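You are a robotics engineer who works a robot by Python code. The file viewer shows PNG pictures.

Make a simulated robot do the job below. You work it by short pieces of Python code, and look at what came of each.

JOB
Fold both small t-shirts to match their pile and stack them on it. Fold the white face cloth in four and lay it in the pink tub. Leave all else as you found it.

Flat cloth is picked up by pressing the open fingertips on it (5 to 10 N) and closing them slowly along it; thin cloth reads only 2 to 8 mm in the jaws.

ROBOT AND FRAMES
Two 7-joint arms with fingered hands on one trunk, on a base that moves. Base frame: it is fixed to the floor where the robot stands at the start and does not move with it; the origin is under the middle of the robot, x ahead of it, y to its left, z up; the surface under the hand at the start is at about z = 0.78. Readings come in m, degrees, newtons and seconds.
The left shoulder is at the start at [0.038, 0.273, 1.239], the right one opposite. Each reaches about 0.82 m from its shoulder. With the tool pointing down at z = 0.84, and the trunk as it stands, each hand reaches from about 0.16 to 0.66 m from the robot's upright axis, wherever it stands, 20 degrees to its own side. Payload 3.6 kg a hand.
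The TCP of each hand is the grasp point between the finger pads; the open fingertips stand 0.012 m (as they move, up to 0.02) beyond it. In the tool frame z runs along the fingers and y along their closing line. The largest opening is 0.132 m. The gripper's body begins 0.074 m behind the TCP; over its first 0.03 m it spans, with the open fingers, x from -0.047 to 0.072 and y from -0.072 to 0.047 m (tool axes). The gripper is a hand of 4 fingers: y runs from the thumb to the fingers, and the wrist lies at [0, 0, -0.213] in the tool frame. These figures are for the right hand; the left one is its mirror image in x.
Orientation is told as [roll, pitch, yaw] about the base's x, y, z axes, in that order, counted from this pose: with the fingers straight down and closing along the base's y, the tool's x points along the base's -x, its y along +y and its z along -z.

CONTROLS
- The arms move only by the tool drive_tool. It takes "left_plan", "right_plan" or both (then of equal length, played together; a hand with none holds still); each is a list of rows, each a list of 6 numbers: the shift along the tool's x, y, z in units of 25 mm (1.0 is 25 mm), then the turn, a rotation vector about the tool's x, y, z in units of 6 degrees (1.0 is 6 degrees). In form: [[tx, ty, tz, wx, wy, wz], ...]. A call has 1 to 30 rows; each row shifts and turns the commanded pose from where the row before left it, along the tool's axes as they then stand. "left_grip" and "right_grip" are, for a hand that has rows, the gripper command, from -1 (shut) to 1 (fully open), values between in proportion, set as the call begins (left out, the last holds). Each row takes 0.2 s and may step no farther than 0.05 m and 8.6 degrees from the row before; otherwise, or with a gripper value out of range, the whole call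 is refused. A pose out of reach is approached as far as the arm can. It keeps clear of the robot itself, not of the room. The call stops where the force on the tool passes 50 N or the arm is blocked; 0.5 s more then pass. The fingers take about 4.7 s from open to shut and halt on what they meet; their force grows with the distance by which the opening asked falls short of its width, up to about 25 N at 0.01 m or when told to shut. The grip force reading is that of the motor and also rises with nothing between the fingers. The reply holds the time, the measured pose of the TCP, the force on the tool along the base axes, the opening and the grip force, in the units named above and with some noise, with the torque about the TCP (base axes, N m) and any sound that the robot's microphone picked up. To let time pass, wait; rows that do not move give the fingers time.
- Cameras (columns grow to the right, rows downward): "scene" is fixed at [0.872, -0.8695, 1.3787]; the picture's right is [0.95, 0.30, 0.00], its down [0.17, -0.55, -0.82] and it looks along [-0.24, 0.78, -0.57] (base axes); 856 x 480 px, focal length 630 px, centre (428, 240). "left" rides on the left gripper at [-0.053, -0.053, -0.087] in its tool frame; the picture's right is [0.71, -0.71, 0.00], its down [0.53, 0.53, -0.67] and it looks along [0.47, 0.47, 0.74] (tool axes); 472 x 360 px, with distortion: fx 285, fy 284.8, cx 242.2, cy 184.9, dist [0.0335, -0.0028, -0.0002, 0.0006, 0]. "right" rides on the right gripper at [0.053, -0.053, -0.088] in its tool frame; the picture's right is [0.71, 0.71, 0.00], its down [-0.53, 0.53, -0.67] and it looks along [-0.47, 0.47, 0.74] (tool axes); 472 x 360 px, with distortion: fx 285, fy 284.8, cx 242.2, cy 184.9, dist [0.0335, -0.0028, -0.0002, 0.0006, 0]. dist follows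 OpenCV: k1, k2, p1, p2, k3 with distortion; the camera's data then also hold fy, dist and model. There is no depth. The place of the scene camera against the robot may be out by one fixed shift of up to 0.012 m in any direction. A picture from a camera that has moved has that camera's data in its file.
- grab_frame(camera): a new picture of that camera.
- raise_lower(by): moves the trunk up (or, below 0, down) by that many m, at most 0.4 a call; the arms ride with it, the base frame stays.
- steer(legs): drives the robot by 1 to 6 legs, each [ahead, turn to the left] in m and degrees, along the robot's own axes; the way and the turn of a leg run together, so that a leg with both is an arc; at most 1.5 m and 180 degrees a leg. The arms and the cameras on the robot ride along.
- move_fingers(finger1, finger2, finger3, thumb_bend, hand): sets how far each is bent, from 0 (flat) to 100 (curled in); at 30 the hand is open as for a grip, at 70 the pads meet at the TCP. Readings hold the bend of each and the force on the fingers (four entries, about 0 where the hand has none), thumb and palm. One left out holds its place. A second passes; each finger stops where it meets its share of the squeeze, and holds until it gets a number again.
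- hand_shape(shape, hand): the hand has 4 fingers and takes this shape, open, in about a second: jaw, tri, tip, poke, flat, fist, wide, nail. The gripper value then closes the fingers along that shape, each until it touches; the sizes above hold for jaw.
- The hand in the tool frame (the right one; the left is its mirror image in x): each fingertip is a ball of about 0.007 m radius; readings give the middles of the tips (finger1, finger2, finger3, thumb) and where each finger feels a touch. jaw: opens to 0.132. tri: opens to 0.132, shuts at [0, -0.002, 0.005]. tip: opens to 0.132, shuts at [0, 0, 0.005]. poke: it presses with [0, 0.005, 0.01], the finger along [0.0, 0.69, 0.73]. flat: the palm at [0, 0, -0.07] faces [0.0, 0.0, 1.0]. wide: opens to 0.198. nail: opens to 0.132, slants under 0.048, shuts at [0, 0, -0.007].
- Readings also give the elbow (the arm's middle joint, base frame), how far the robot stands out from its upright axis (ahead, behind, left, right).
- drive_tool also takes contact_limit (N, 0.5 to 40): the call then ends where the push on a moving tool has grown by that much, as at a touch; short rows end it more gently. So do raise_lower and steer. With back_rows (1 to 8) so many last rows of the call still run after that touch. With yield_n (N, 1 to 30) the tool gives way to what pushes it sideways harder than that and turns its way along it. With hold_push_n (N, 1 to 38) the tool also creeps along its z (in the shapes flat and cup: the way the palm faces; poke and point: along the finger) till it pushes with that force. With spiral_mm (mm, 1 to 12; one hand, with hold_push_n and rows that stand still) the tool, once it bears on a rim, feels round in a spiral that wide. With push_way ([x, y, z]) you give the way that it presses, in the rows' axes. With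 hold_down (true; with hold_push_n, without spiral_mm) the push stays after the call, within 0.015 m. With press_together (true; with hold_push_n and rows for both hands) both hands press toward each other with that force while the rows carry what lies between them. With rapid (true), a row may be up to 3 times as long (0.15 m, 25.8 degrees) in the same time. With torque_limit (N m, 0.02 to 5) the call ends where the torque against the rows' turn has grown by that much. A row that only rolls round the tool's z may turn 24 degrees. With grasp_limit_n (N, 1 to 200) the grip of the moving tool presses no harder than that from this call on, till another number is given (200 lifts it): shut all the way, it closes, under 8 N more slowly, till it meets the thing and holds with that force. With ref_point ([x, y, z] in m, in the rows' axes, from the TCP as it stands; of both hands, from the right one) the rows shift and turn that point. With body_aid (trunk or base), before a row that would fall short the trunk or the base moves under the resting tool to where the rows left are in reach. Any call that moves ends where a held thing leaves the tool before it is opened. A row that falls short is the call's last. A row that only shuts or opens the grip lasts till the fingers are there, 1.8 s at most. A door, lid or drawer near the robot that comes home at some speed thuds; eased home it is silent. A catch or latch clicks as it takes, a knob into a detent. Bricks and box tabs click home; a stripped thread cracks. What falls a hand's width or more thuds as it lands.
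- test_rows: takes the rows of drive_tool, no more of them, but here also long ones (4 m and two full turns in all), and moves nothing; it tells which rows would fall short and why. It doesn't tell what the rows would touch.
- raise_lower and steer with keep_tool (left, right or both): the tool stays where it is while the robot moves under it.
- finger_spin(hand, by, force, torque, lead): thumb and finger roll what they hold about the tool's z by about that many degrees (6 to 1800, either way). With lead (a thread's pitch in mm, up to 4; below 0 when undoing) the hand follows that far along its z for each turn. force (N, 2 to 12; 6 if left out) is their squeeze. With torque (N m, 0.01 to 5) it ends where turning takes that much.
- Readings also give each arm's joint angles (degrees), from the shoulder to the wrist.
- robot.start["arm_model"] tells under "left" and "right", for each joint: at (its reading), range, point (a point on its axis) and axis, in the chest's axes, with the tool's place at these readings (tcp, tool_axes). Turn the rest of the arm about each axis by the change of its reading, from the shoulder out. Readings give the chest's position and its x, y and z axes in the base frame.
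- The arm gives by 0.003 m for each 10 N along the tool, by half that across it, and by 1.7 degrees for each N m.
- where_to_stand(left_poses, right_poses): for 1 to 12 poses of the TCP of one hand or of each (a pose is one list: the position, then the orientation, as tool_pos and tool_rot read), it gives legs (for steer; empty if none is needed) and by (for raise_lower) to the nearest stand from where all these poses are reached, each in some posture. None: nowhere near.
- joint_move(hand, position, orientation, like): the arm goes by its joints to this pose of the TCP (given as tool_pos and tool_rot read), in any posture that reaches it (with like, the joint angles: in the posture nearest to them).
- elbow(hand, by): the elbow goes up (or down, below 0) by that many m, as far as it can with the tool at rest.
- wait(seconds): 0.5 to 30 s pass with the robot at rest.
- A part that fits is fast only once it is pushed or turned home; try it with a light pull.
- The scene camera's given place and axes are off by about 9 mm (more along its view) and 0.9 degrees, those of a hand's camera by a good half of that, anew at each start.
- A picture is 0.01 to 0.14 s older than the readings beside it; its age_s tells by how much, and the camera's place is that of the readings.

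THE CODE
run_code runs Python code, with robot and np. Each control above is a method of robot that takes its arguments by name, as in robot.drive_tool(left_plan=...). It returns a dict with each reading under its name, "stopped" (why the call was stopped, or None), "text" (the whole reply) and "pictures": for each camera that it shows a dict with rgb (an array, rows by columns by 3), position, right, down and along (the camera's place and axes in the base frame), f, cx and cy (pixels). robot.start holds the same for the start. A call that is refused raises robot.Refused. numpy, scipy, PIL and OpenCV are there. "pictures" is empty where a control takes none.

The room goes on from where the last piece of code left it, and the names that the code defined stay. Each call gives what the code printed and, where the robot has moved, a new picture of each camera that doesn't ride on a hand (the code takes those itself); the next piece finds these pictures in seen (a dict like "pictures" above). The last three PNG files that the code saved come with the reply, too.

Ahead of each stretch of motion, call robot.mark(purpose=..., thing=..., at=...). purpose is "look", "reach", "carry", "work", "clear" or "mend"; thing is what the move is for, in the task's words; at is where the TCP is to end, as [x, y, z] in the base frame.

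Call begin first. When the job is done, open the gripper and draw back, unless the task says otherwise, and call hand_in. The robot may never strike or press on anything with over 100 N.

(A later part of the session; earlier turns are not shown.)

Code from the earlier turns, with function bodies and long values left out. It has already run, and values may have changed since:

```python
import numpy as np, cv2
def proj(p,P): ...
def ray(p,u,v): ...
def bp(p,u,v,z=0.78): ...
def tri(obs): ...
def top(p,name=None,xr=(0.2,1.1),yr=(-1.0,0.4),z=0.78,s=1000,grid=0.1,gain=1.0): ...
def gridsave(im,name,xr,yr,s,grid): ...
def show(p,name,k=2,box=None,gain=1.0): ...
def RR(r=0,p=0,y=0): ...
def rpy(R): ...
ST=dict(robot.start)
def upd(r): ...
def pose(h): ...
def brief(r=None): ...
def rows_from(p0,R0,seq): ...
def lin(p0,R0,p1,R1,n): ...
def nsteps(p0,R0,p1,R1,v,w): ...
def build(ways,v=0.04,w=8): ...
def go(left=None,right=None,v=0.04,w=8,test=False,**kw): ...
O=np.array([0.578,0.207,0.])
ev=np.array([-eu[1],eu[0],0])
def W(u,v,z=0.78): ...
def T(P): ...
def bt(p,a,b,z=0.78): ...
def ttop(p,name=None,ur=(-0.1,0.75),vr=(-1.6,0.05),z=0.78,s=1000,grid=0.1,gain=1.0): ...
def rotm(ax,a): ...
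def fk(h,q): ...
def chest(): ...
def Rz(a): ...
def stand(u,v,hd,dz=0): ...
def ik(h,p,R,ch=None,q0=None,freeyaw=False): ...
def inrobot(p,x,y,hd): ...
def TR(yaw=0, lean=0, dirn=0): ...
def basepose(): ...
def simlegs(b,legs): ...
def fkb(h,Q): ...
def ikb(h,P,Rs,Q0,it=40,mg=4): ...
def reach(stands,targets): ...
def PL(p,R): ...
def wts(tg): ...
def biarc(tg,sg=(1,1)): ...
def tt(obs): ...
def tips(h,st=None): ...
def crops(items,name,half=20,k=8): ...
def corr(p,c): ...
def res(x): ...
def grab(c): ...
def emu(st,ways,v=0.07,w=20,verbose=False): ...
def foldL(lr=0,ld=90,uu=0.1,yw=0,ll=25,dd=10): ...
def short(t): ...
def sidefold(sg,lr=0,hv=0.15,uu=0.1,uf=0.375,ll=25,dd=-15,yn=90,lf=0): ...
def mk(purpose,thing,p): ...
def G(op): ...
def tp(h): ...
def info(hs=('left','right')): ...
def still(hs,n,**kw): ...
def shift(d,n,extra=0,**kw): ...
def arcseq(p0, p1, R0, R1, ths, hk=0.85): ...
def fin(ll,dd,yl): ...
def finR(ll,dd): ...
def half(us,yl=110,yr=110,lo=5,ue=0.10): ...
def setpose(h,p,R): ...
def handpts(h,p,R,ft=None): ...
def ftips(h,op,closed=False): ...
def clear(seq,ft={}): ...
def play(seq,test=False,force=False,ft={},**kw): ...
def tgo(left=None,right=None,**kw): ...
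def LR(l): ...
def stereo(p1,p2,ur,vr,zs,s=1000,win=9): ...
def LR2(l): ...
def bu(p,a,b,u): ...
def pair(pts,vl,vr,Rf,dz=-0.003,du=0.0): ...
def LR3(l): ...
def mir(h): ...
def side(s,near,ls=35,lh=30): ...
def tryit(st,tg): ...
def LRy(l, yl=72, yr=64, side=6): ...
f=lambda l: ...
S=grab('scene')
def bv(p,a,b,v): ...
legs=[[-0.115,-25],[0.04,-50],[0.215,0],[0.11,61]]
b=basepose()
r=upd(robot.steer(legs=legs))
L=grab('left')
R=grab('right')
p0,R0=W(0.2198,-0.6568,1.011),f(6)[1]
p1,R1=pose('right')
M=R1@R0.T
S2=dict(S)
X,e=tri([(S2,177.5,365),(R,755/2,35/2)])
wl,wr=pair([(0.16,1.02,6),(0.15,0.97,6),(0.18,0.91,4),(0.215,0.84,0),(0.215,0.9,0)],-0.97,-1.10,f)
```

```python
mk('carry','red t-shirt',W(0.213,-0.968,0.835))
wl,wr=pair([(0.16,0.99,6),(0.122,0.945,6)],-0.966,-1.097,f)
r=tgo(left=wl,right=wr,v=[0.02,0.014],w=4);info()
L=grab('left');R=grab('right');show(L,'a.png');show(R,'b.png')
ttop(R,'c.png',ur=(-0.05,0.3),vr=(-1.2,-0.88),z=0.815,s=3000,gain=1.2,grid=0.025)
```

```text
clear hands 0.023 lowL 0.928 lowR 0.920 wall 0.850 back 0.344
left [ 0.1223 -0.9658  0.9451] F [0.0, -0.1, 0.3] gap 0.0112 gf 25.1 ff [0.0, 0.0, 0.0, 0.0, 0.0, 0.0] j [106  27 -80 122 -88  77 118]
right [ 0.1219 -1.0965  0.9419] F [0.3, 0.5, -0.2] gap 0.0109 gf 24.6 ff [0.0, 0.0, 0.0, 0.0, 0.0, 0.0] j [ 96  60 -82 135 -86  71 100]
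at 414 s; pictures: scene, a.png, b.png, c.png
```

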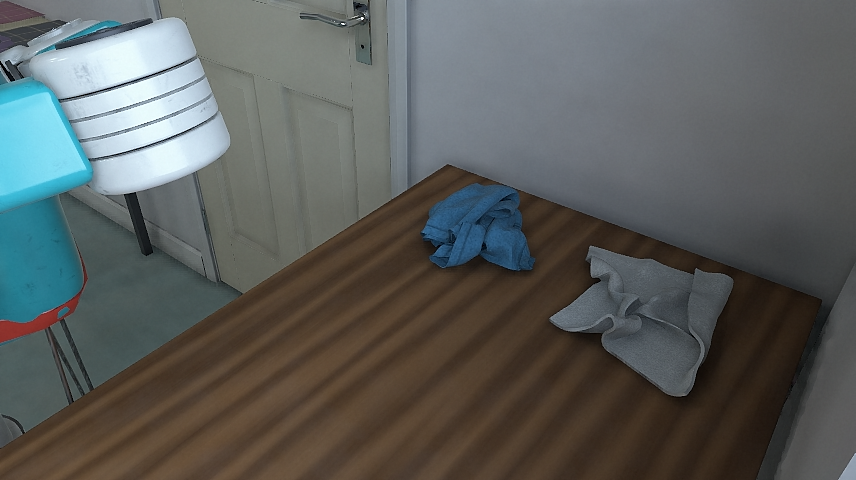

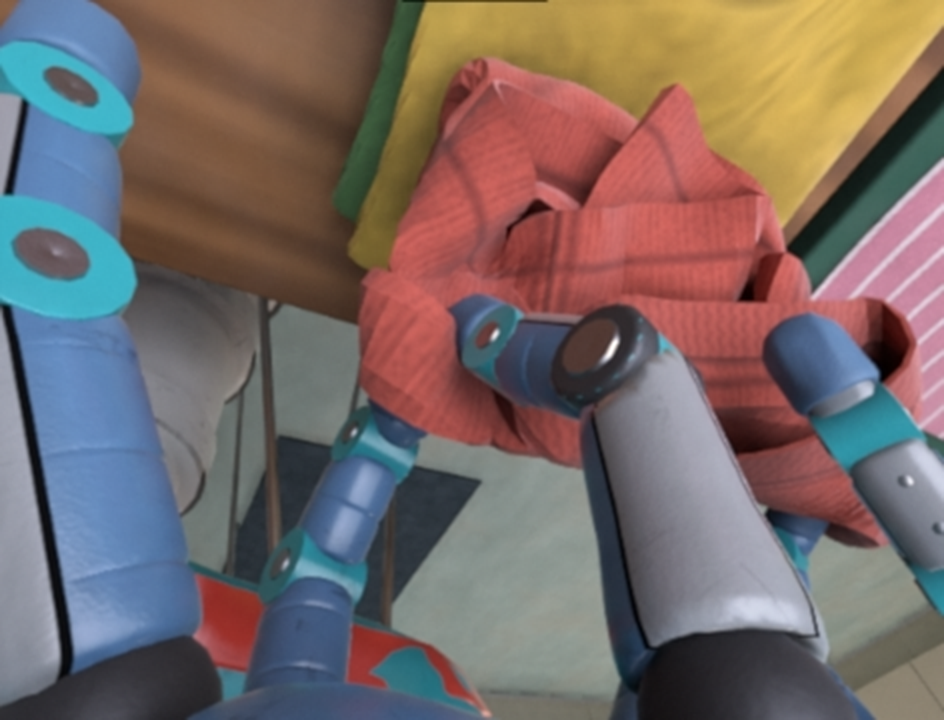

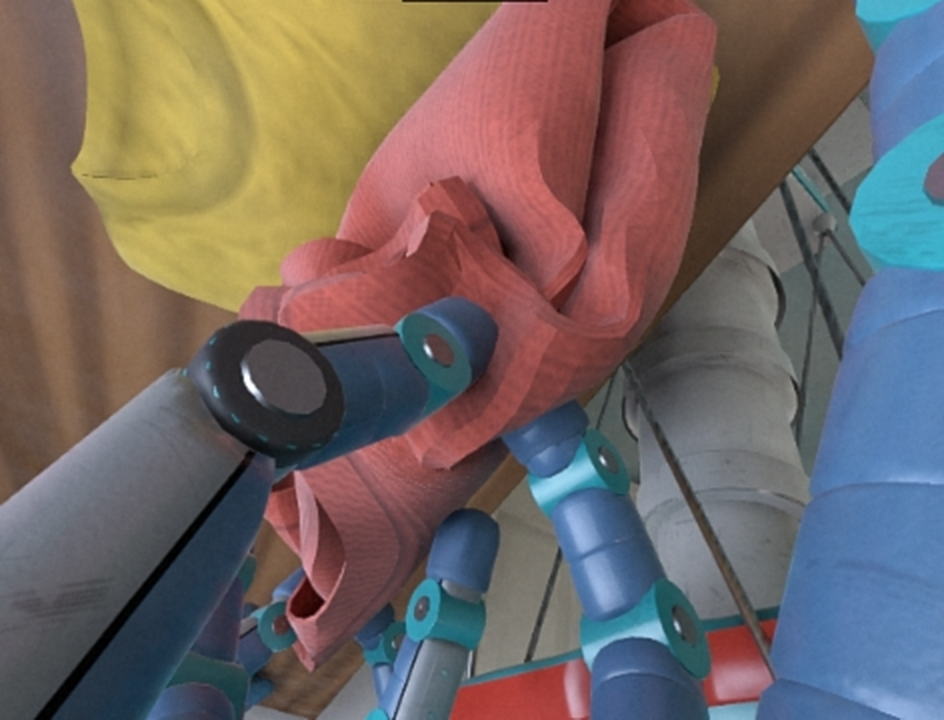

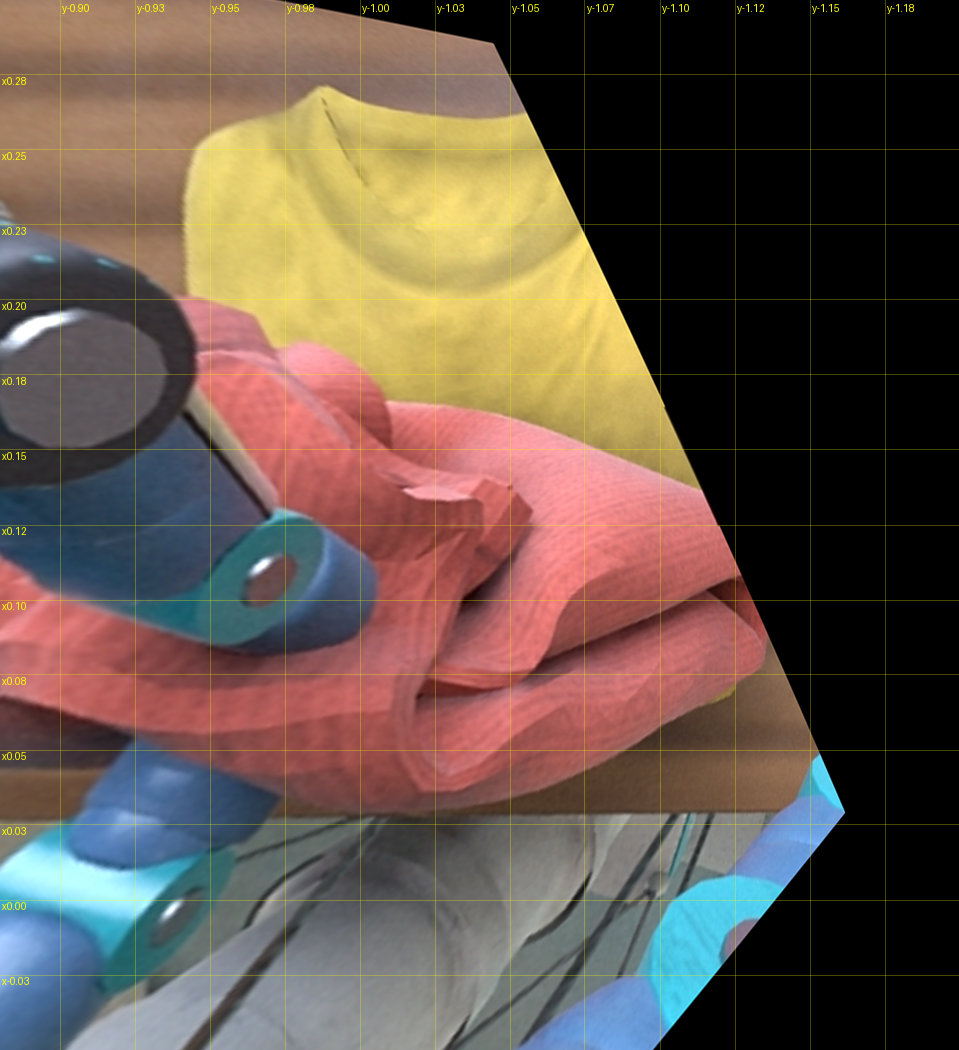

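```python
for z in [0.81,0.82,0.83]: print(z,'left corner',bt(L,480/2,65/2,z),'right corner',bt(R,650/2,0,z),'yellow near-left',bt(L,352/2,262/2,z))
ttop(L,'c.png',ur=(-0.05,0.3),vr=(-1.2,-0.88),z=0.815,s=3000,gain=1.2,grid=0.025)
```

```text
0.81 left corner [ 0.1547 -0.9745  0.81  ] right corner [ 0.0974 -1.1305  0.81  ] yellow near-left [ 0.0633 -0.9596  0.81  ]
0.82 left corner [ 0.1558 -0.9723  0.82  ] right corner [ 0.0991 -1.1322  0.82  ] yellow near-left [ 0.0685 -0.9581  0.82  ]
0.83 left corner [ 0.157  -0.9701  0.83  ] right corner [ 0.1009 -1.1339  0.83  ] yellow near-left [ 0.0737 -0.9566  0.83  ]
at 414 s; pictures: c.png
```

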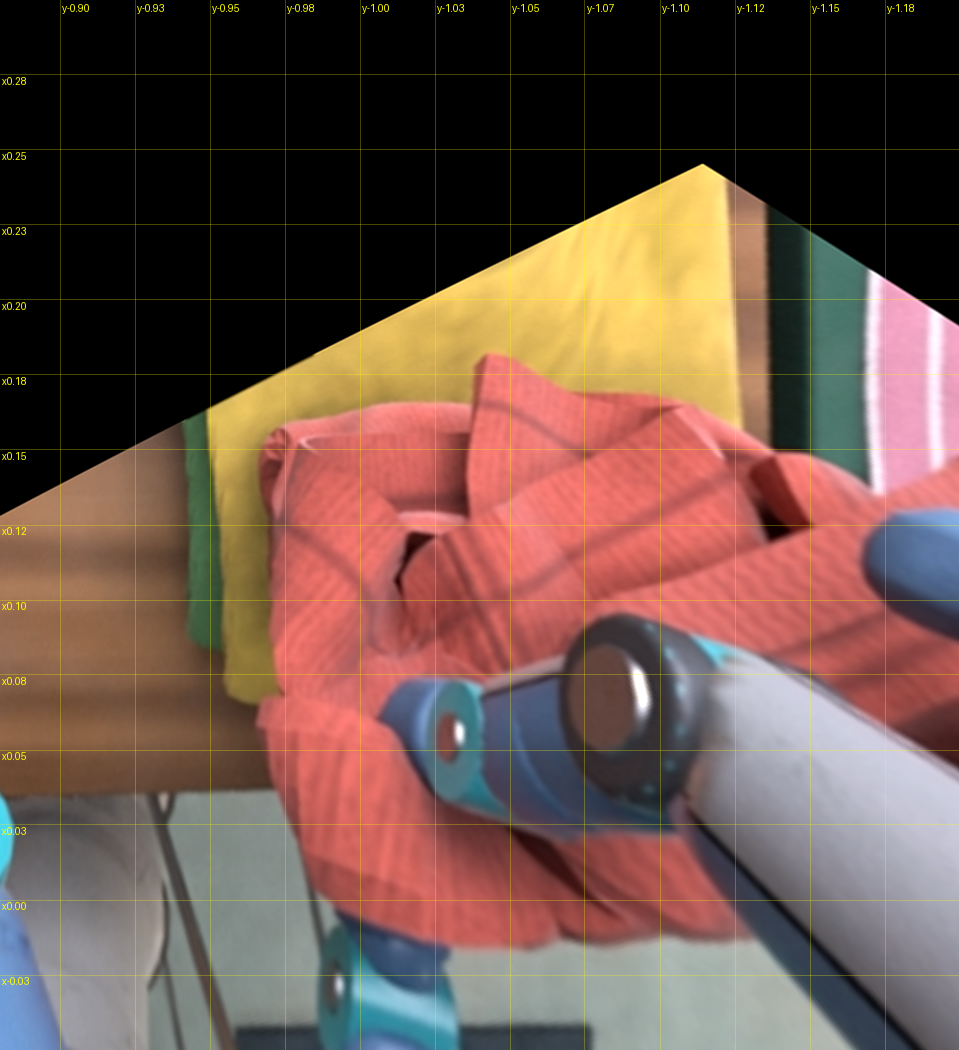

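```python
mk('mend','red t-shirt',W(0.07,-0.95,0.98))
wl,wr=pair([(0.125,0.985,6)],-0.966,-1.097,f)
r=tgo(left=wl,right=wr,v=0.014,w=4)
r=upd(robot.steer(legs=[[-0.052,0]]));print(r['stopped'],basepose());info()
L=grab('left');R=grab('right');show(L,'a.png');show(R,'b.png')
ttop(L,'c.png',ur=(-0.05,0.3),vr=(-1.2,-0.88),z=0.825,s=3000,gain=1.2,grid=0.025)
```

```text
clear hands 0.023 lowL 0.933 lowR 0.925 wall 0.876 back 0.478
None [ -0.19192179  -0.84979609 -17.3       ]
left [ 0.0754 -0.9492  0.9846] F [-0.2, -0.1, 0.1] gap 0.0112 gf 24.7 ff [0.1, 0.0, 0.1, 0.0, 0.0, 0.0] j [109  29 -76 120 -82  80 115]
right [ 0.0758 -1.0811  0.9815] F [0.2, 0.4, -0.4] gap 0.0109 gf 25.0 ff [0.0, 0.0, 0.0, 0.1, 0.0, 0.0] j [102  62 -79 133 -78  74  97]
at 417 s; pictures: scene, a.png, b.png, c.png
```

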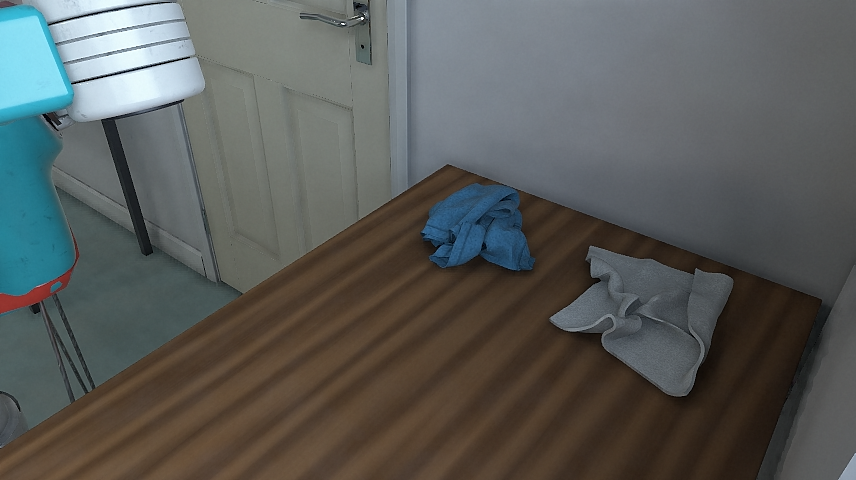

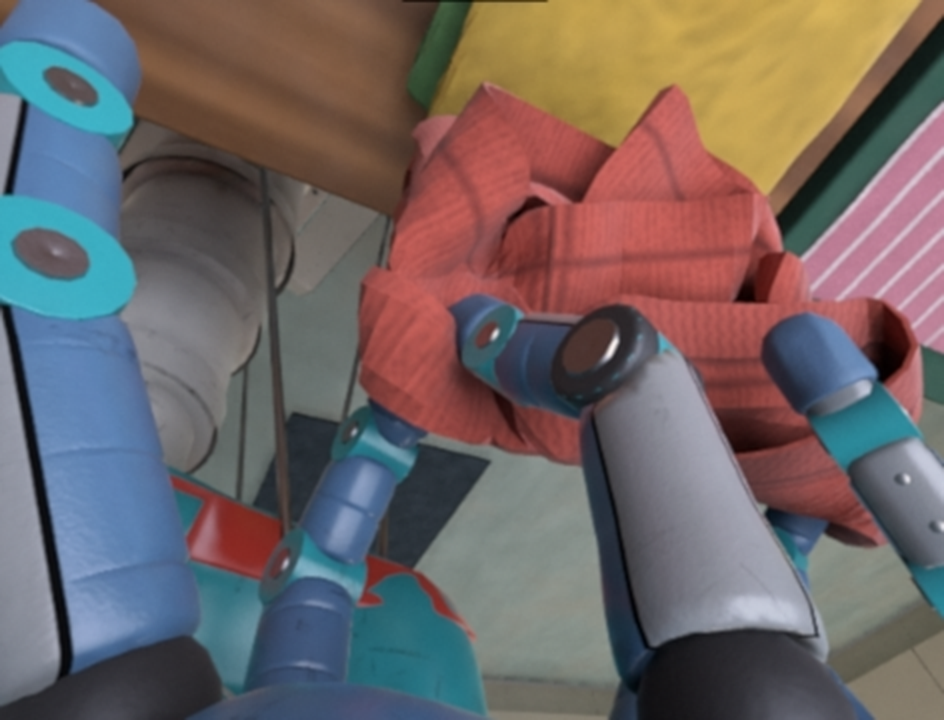

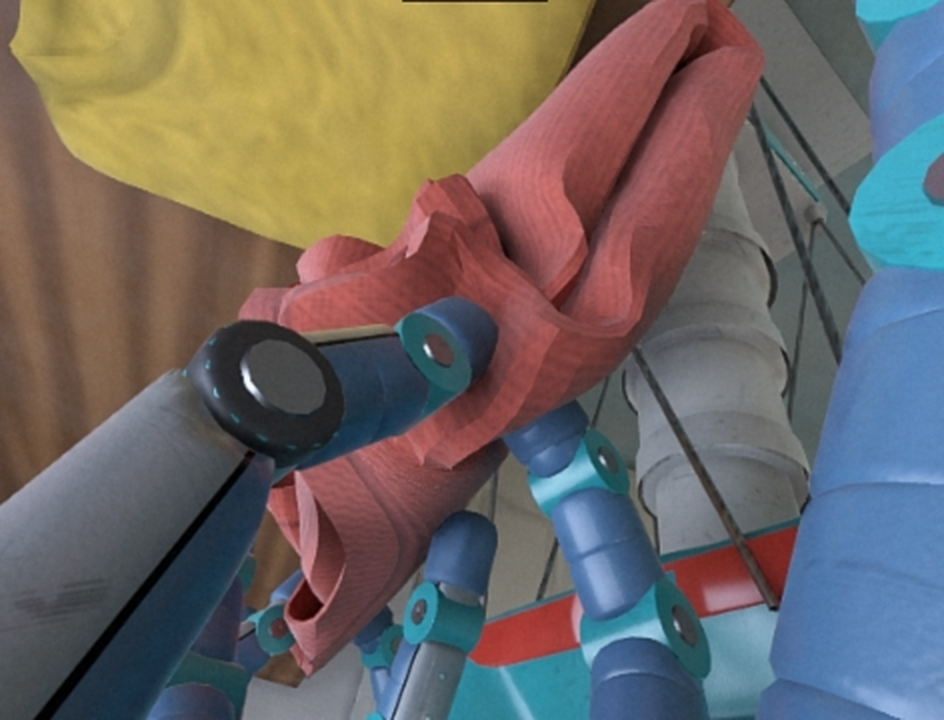

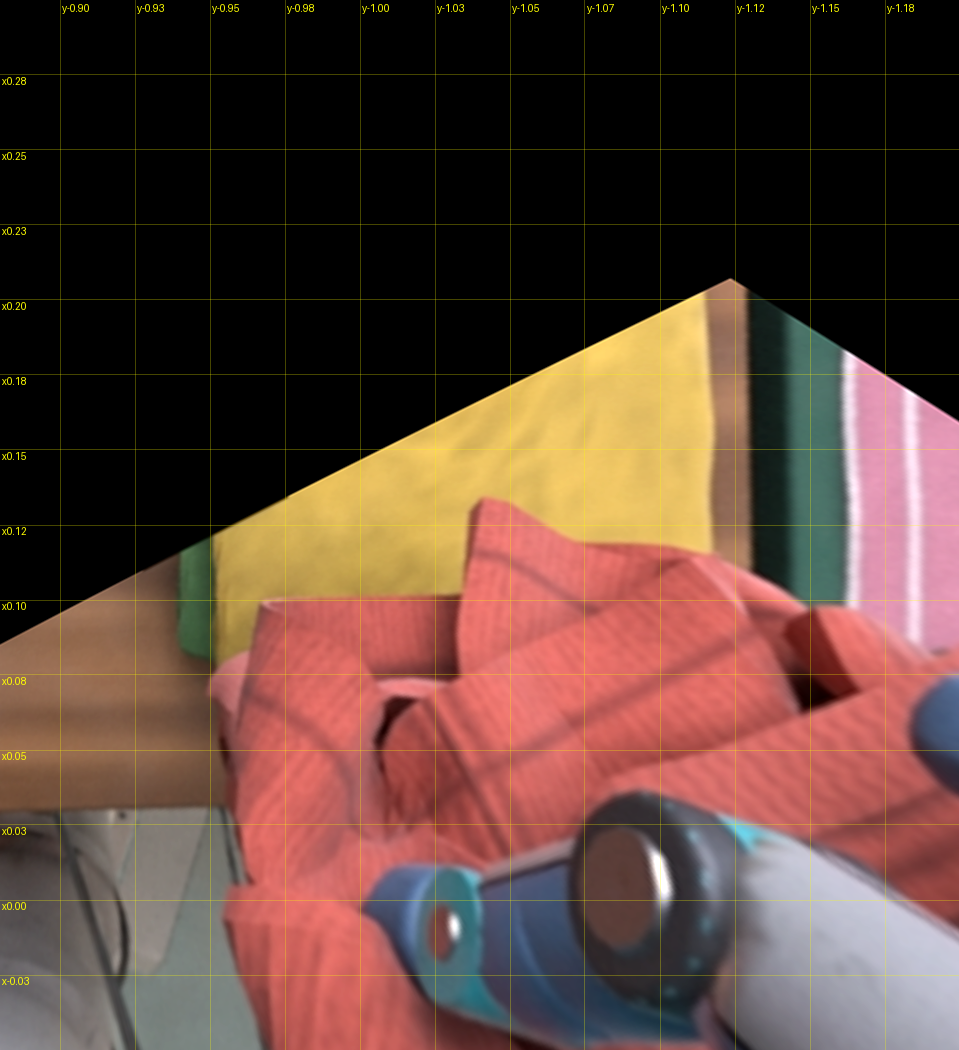

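```python
mk('carry','red t-shirt',W(0.213,-0.968,0.838))
P=[(0.078,0.968,0.962,6,0.0),(0.098,0.958,0.945,6,0.1),(0.127,0.943,0.927,6,0.3),(0.165,0.913,0.90,5,0.6),(0.197,0.874,0.866,3,0.85),(0.212,0.842,0.838,0,1)]
wl=[(W(u,-0.952-0.016*s,zl),f(l)[0]) for u,zl,zr,l,s in P];wr=[(W(u,-1.083-0.016*s,zr),f(l)[1]) for u,zl,zr,l,s in P]
r=tgo(left=wl,right=wr,v=0.011,w=4);info()
L=grab('left');R=grab('right');show(L,'a.png')
ttop(R,'b.png',ur=(-0.05,0.3),vr=(-1.2,-0.88),z=0.82,s=3000,gain=1.2,grid=0.025)
ttop(L,'c.png',ur=(-0.05,0.3),vr=(-1.2,-0.88),z=0.82,s=3000,gain=1.2,grid=0.025)
```

```text
clear hands 0.023 lowL 0.823 lowR 0.819 wall 0.860 back 0.381
left [ 0.2103 -0.9677  0.8457] F [-1.2, 1.1, 7.0] gap 0.0115 gf 25.1 ff [0.0, 0.1, 0.0, 0.0, 0.1, 0.1] j [ 90  29 -86  96 -92  70  86]
right [ 0.2097 -1.0982  0.8411] F [-1.6, 1.6, 5.9] gap 0.0109 gf 24.6 ff [0.1, 0.1, 0.1, 0.0, 0.1, 0.1] j [ 87  43 -88  95 -85  69  73]
at 423 s; pictures: scene, a.png, b.png, c.png
```

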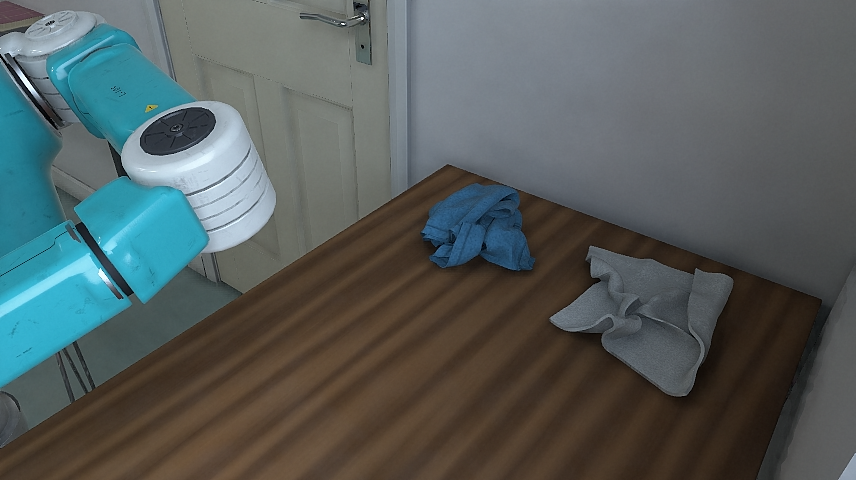

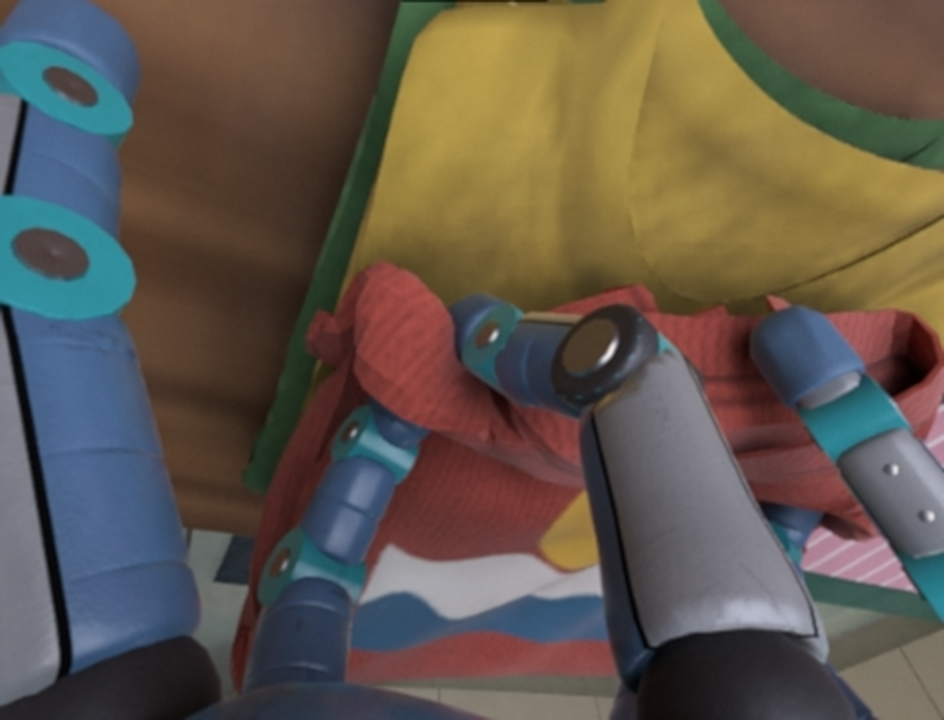

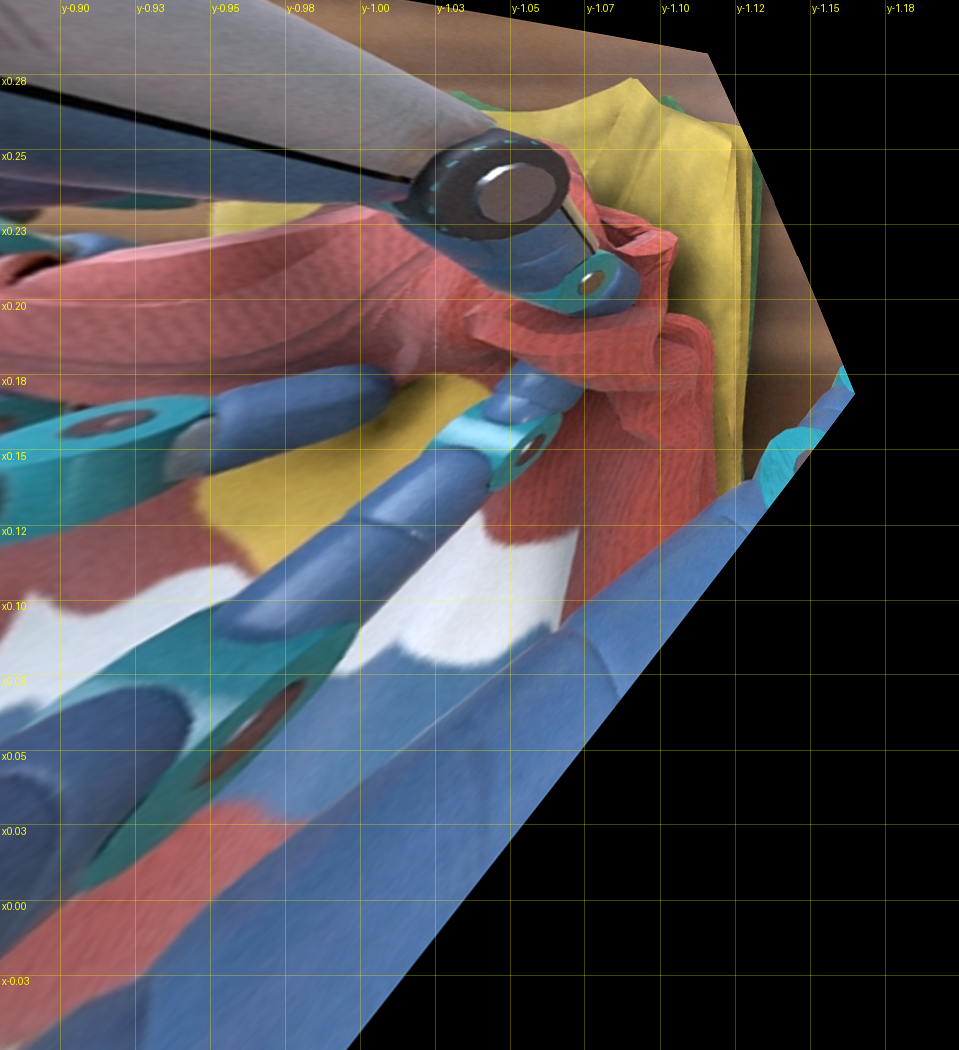

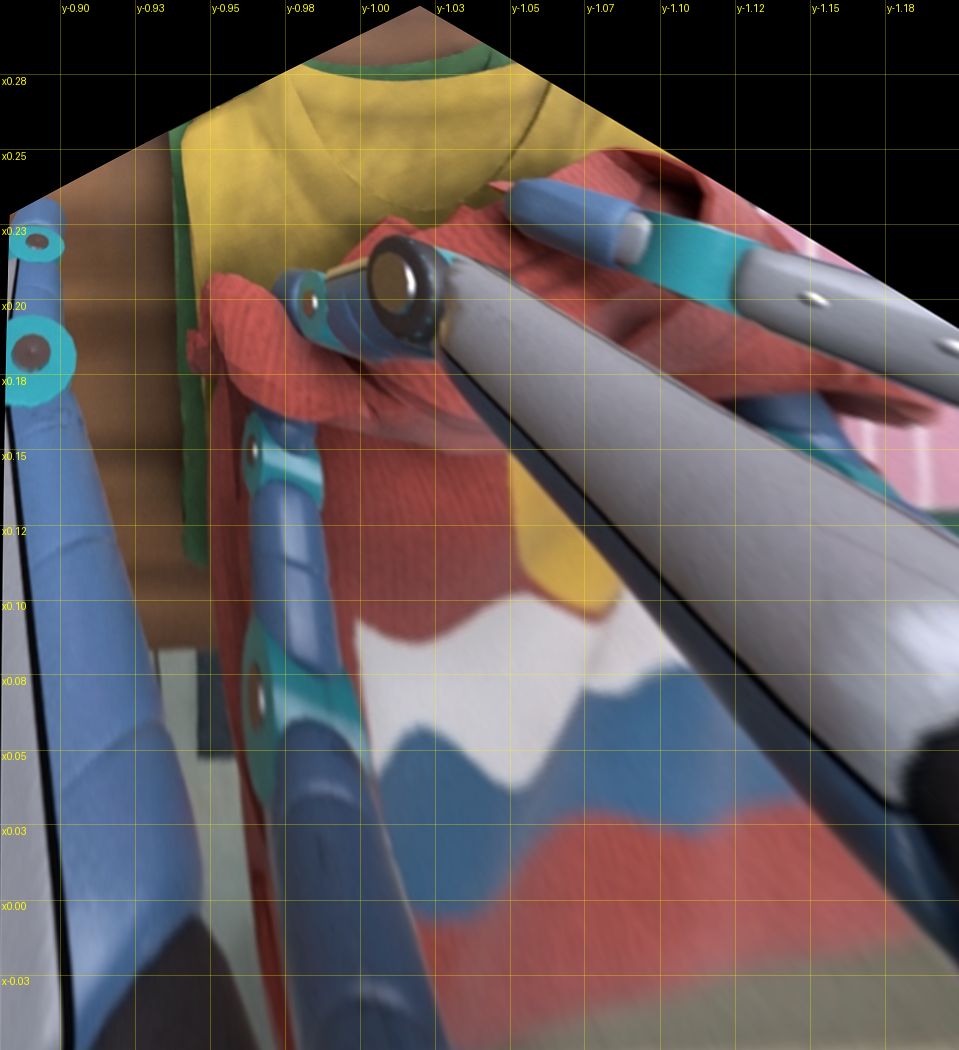

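```python
show(R,'a.png',k=2.5,gain=1.3)
print('sun bottom',tt([(L,575/2,568/2),(R,*proj(R,W(0.108,-0.965,0.82)))]))
print('yellow R neck', tt([(L,*proj(L,W(0.275,-1.04,0.82))),(R,*proj(R,W(0.266,-1.04,0.82)))]))
```

```text
sun bottom (array([ 0.15 , -1.036,  0.851]), [[np.float64(0.1), np.float64(-0.7)], [np.float64(0.4), np.float64(0.7)]])
yellow R neck (array([ 0.271, -1.039,  0.819]), [[np.float64(-11.0), np.float64(7.1)], [np.float64(-10.5), np.float64(-2.6)]])
at 423 s; pictures: a.png
```

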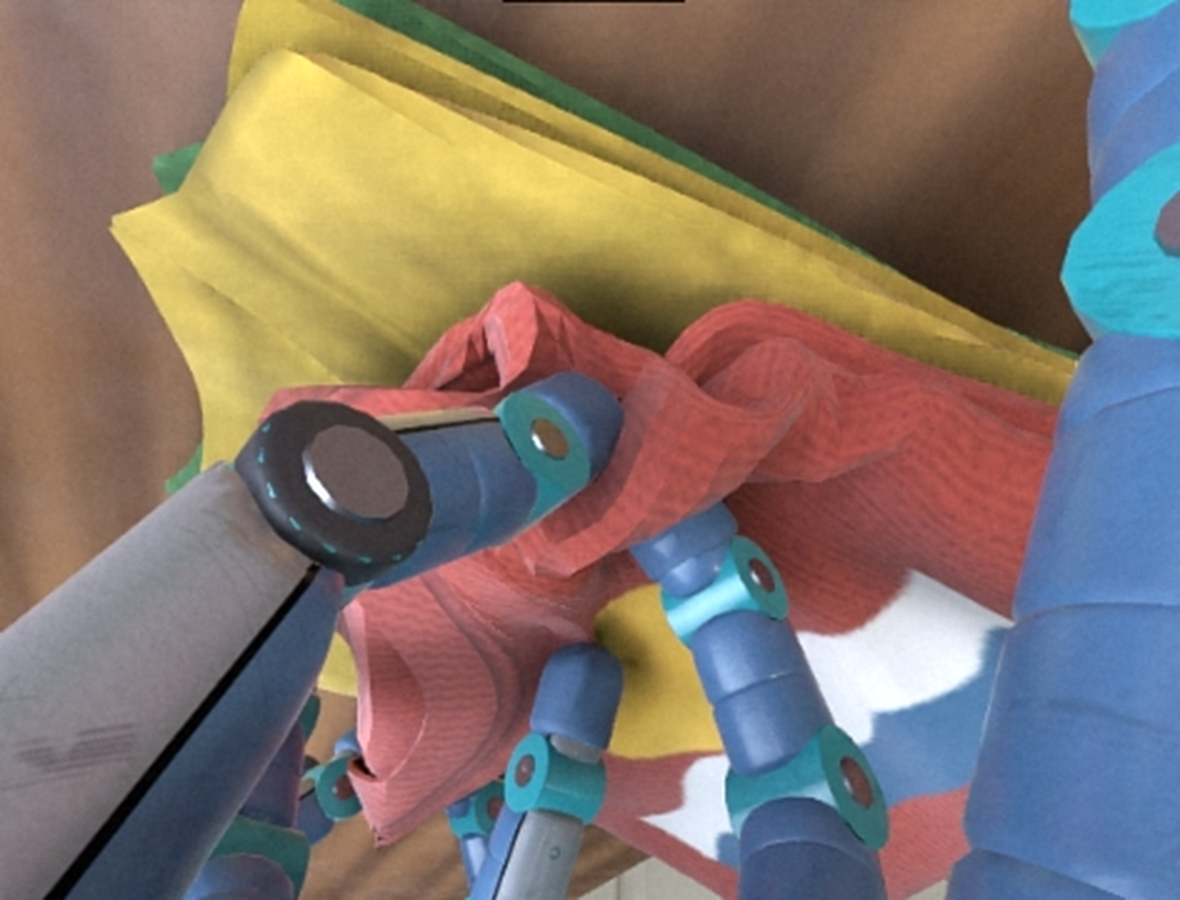

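```python
mk('mend','red t-shirt',W(0.198,-0.968,0.853))
wl,wr=pair([(0.21,0.868,6),(0.203,0.895,16)],-0.967,-1.099,f)
r=tgo(left=wl,right=wr,v=0.011,w=4);info()
L=grab('left');R=grab('right');show(L,'a.png');show(R,'b.png')
```

```text
clear hands 0.024 lowL 0.829 lowR 0.825 wall 0.876 back 0.384
left [ 0.2042 -0.9671  0.8925] F [-0.1, 0.2, 0.0] gap 0.0115 gf 24.6 ff [0.0, 0.0, 0.1, 0.0, 0.0, 0.1] j [ 100   28  -89  107 -102   75  103]
right [ 0.2043 -1.0991  0.8895] F [-0.1, 1.2, -0.9] gap 0.0109 gf 25.3 ff [0.0, 0.1, 0.1, 0.1, 0.0, 0.0] j [  90   52  -87  113 -100   63   88]
at 425 s; pictures: scene, a.png, b.png
```

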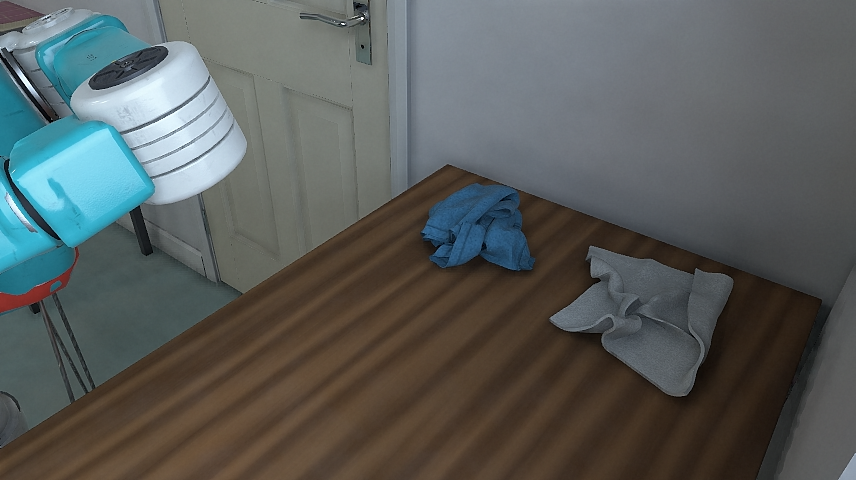

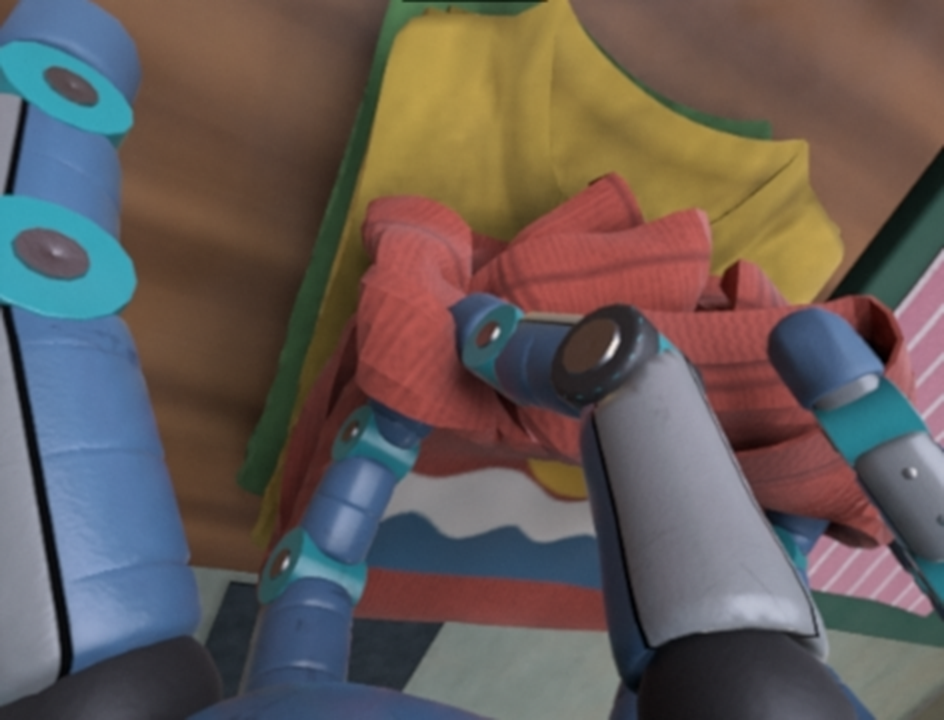

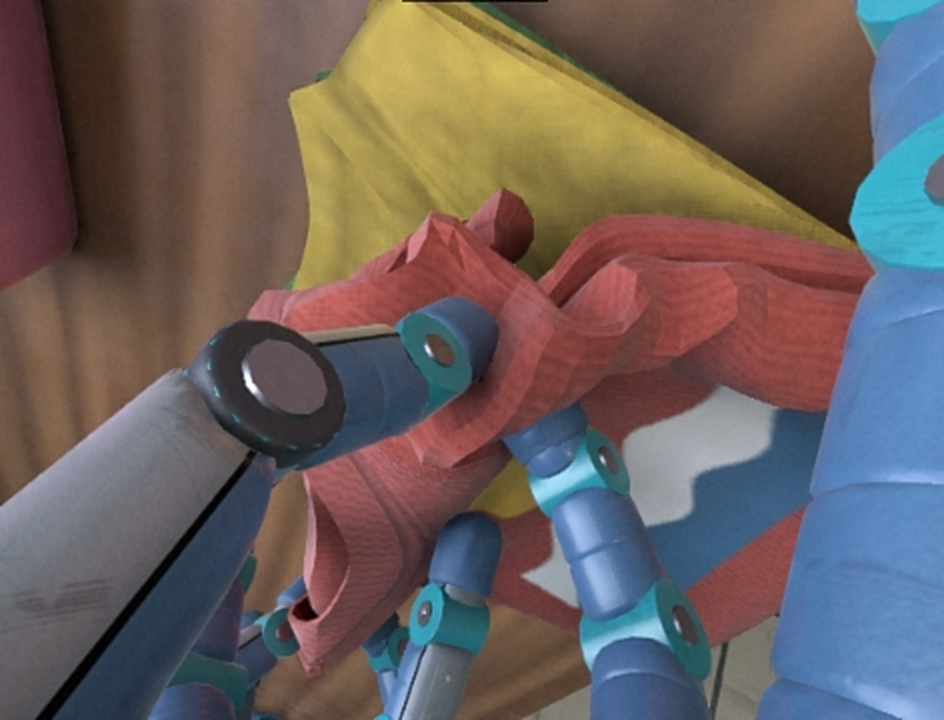

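```python
wl,wr=pair([(0.185,0.93,22)],-0.967,-1.099,f)
r=tgo(left=wl,right=wr,v=0.011,w=4);info()
L=grab('left');R=grab('right');show(L,'a.png');show(R,'b.png')
```

```text
clear hands 0.023 lowL 0.883 lowR 0.866 wall 0.877 back 0.421
left [ 0.1846 -0.9666  0.9295] F [0.0, 0.2, -0.3] gap 0.0112 gf 24.9 ff [0.0, 0.0, 0.0, 0.1, 0.1, 0.0] j [ 105   28  -87  113 -103   81  109]
right [ 0.1843 -1.0993  0.9271] F [-0.3, 1.5, -1.2] gap 0.0112 gf 25.3 ff [0.0, 0.1, 0.0, 0.0, 0.1, 0.1] j [  94   58  -86  124 -105   63   95]
at 427 s; pictures: scene, a.png, b.png
```

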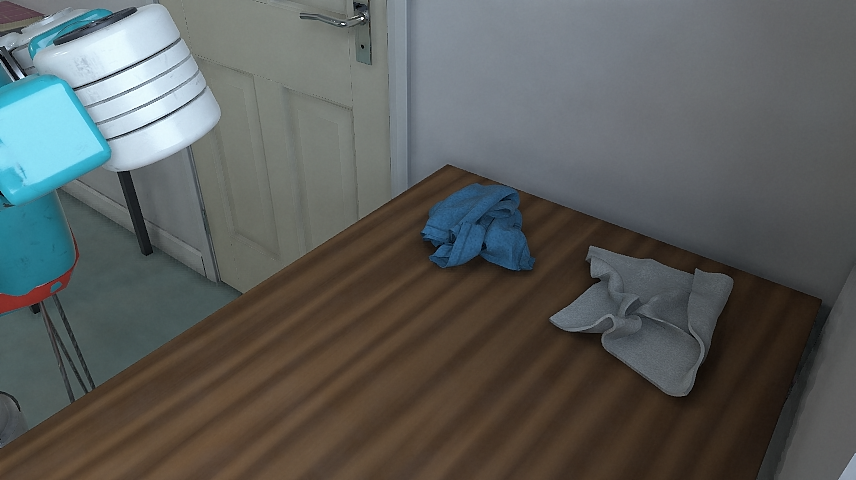

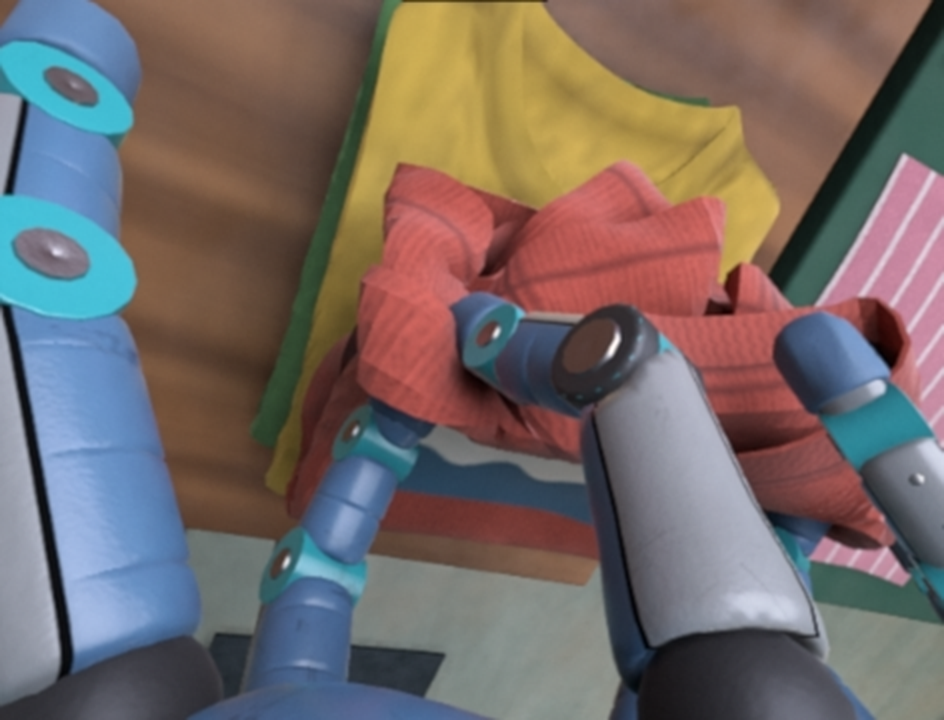

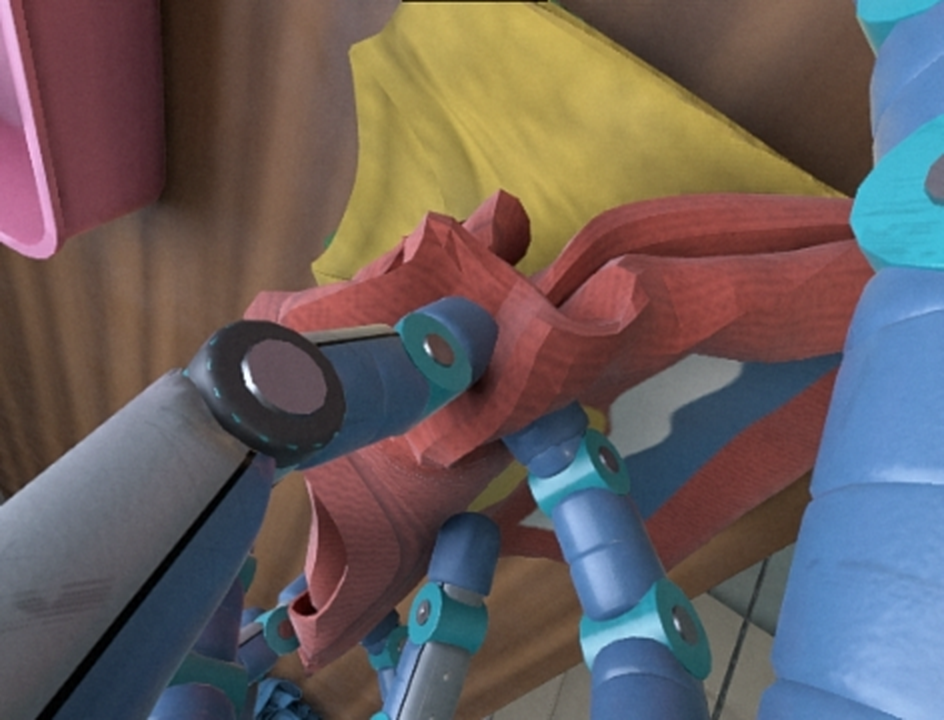

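```python
for z in [0.86,0.88,0.90]: print(z,bt(L,200,82,z),bt(L,310,80,z),bt(L,268,104,z))
print('red near-left',bt(L,144,257,0.832),bt(L,230,270,0.84),bt(L,295,278,0.84),'yellow',bt(L,134,243,0.81),'green',bt(L,126,220,0.79))
print('R: red near',bt(R,330,283,0.84),bt(R,402,235,0.84))
```

```text
0.86 [ 0.2122 -0.953   0.86  ] [ 0.2416 -1.0156  0.86  ] [ 0.2177 -0.9966  0.86  ]
0.88 [ 0.2126 -0.9498  0.88  ] [ 0.2386 -1.0052  0.88  ] [ 0.2175 -0.9884  0.88  ]
0.9 [ 0.213  -0.9467  0.9   ] [ 0.2356 -0.9948  0.9   ] [ 0.2172 -0.9802  0.9   ]
red near-left [ 0.0688 -0.9665  0.832 ] [ 0.0779 -1.0388  0.84  ] [ 0.0833 -1.1075  0.84  ] yellow [ 0.065  -0.9584  0.81  ] green [ 0.0735 -0.9474  0.79  ]
R: red near [ 0.0746 -0.9741  0.84  ] [ 0.0763 -1.0555  0.84  ]
at 427 s; pictures: none, as the robot has not moved
```

```python
mk('carry','red t-shirt',W(0.205,-0.966,0.872))
wl,wr=pair([(0.196,0.922,34),(0.207,0.905,42),(0.205,0.876,42)],-0.965,-1.098,f)
r=tgo(left=wl,right=wr,v=0.009,w=4);info()
L=grab('left');R=grab('right');show(L,'a.png');show(R,'b.png')
```

```text
clear hands 0.023 lowL 0.857 lowR 0.837 wall 0.876 back 0.452
left [ 0.2052 -0.9662  0.8764] F [0.2, 0.2, 0.3] gap 0.0109 gf 25.2 ff [0.0, 0.1, 0.1, 0.0, 0.0, 0.0] j [ 104   17 -101  114 -124   87  126]
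right [ 0.2056 -1.0978  0.873 ] F [-0.4, 2.2, -1.5] gap 0.0112 gf 24.8 ff [0.0, 0.0, 0.0, 0.0, 0.0, 0.1] j [  80   55  -89  129 -148   63  114]
at 429 s; pictures: scene, a.png, b.png
```

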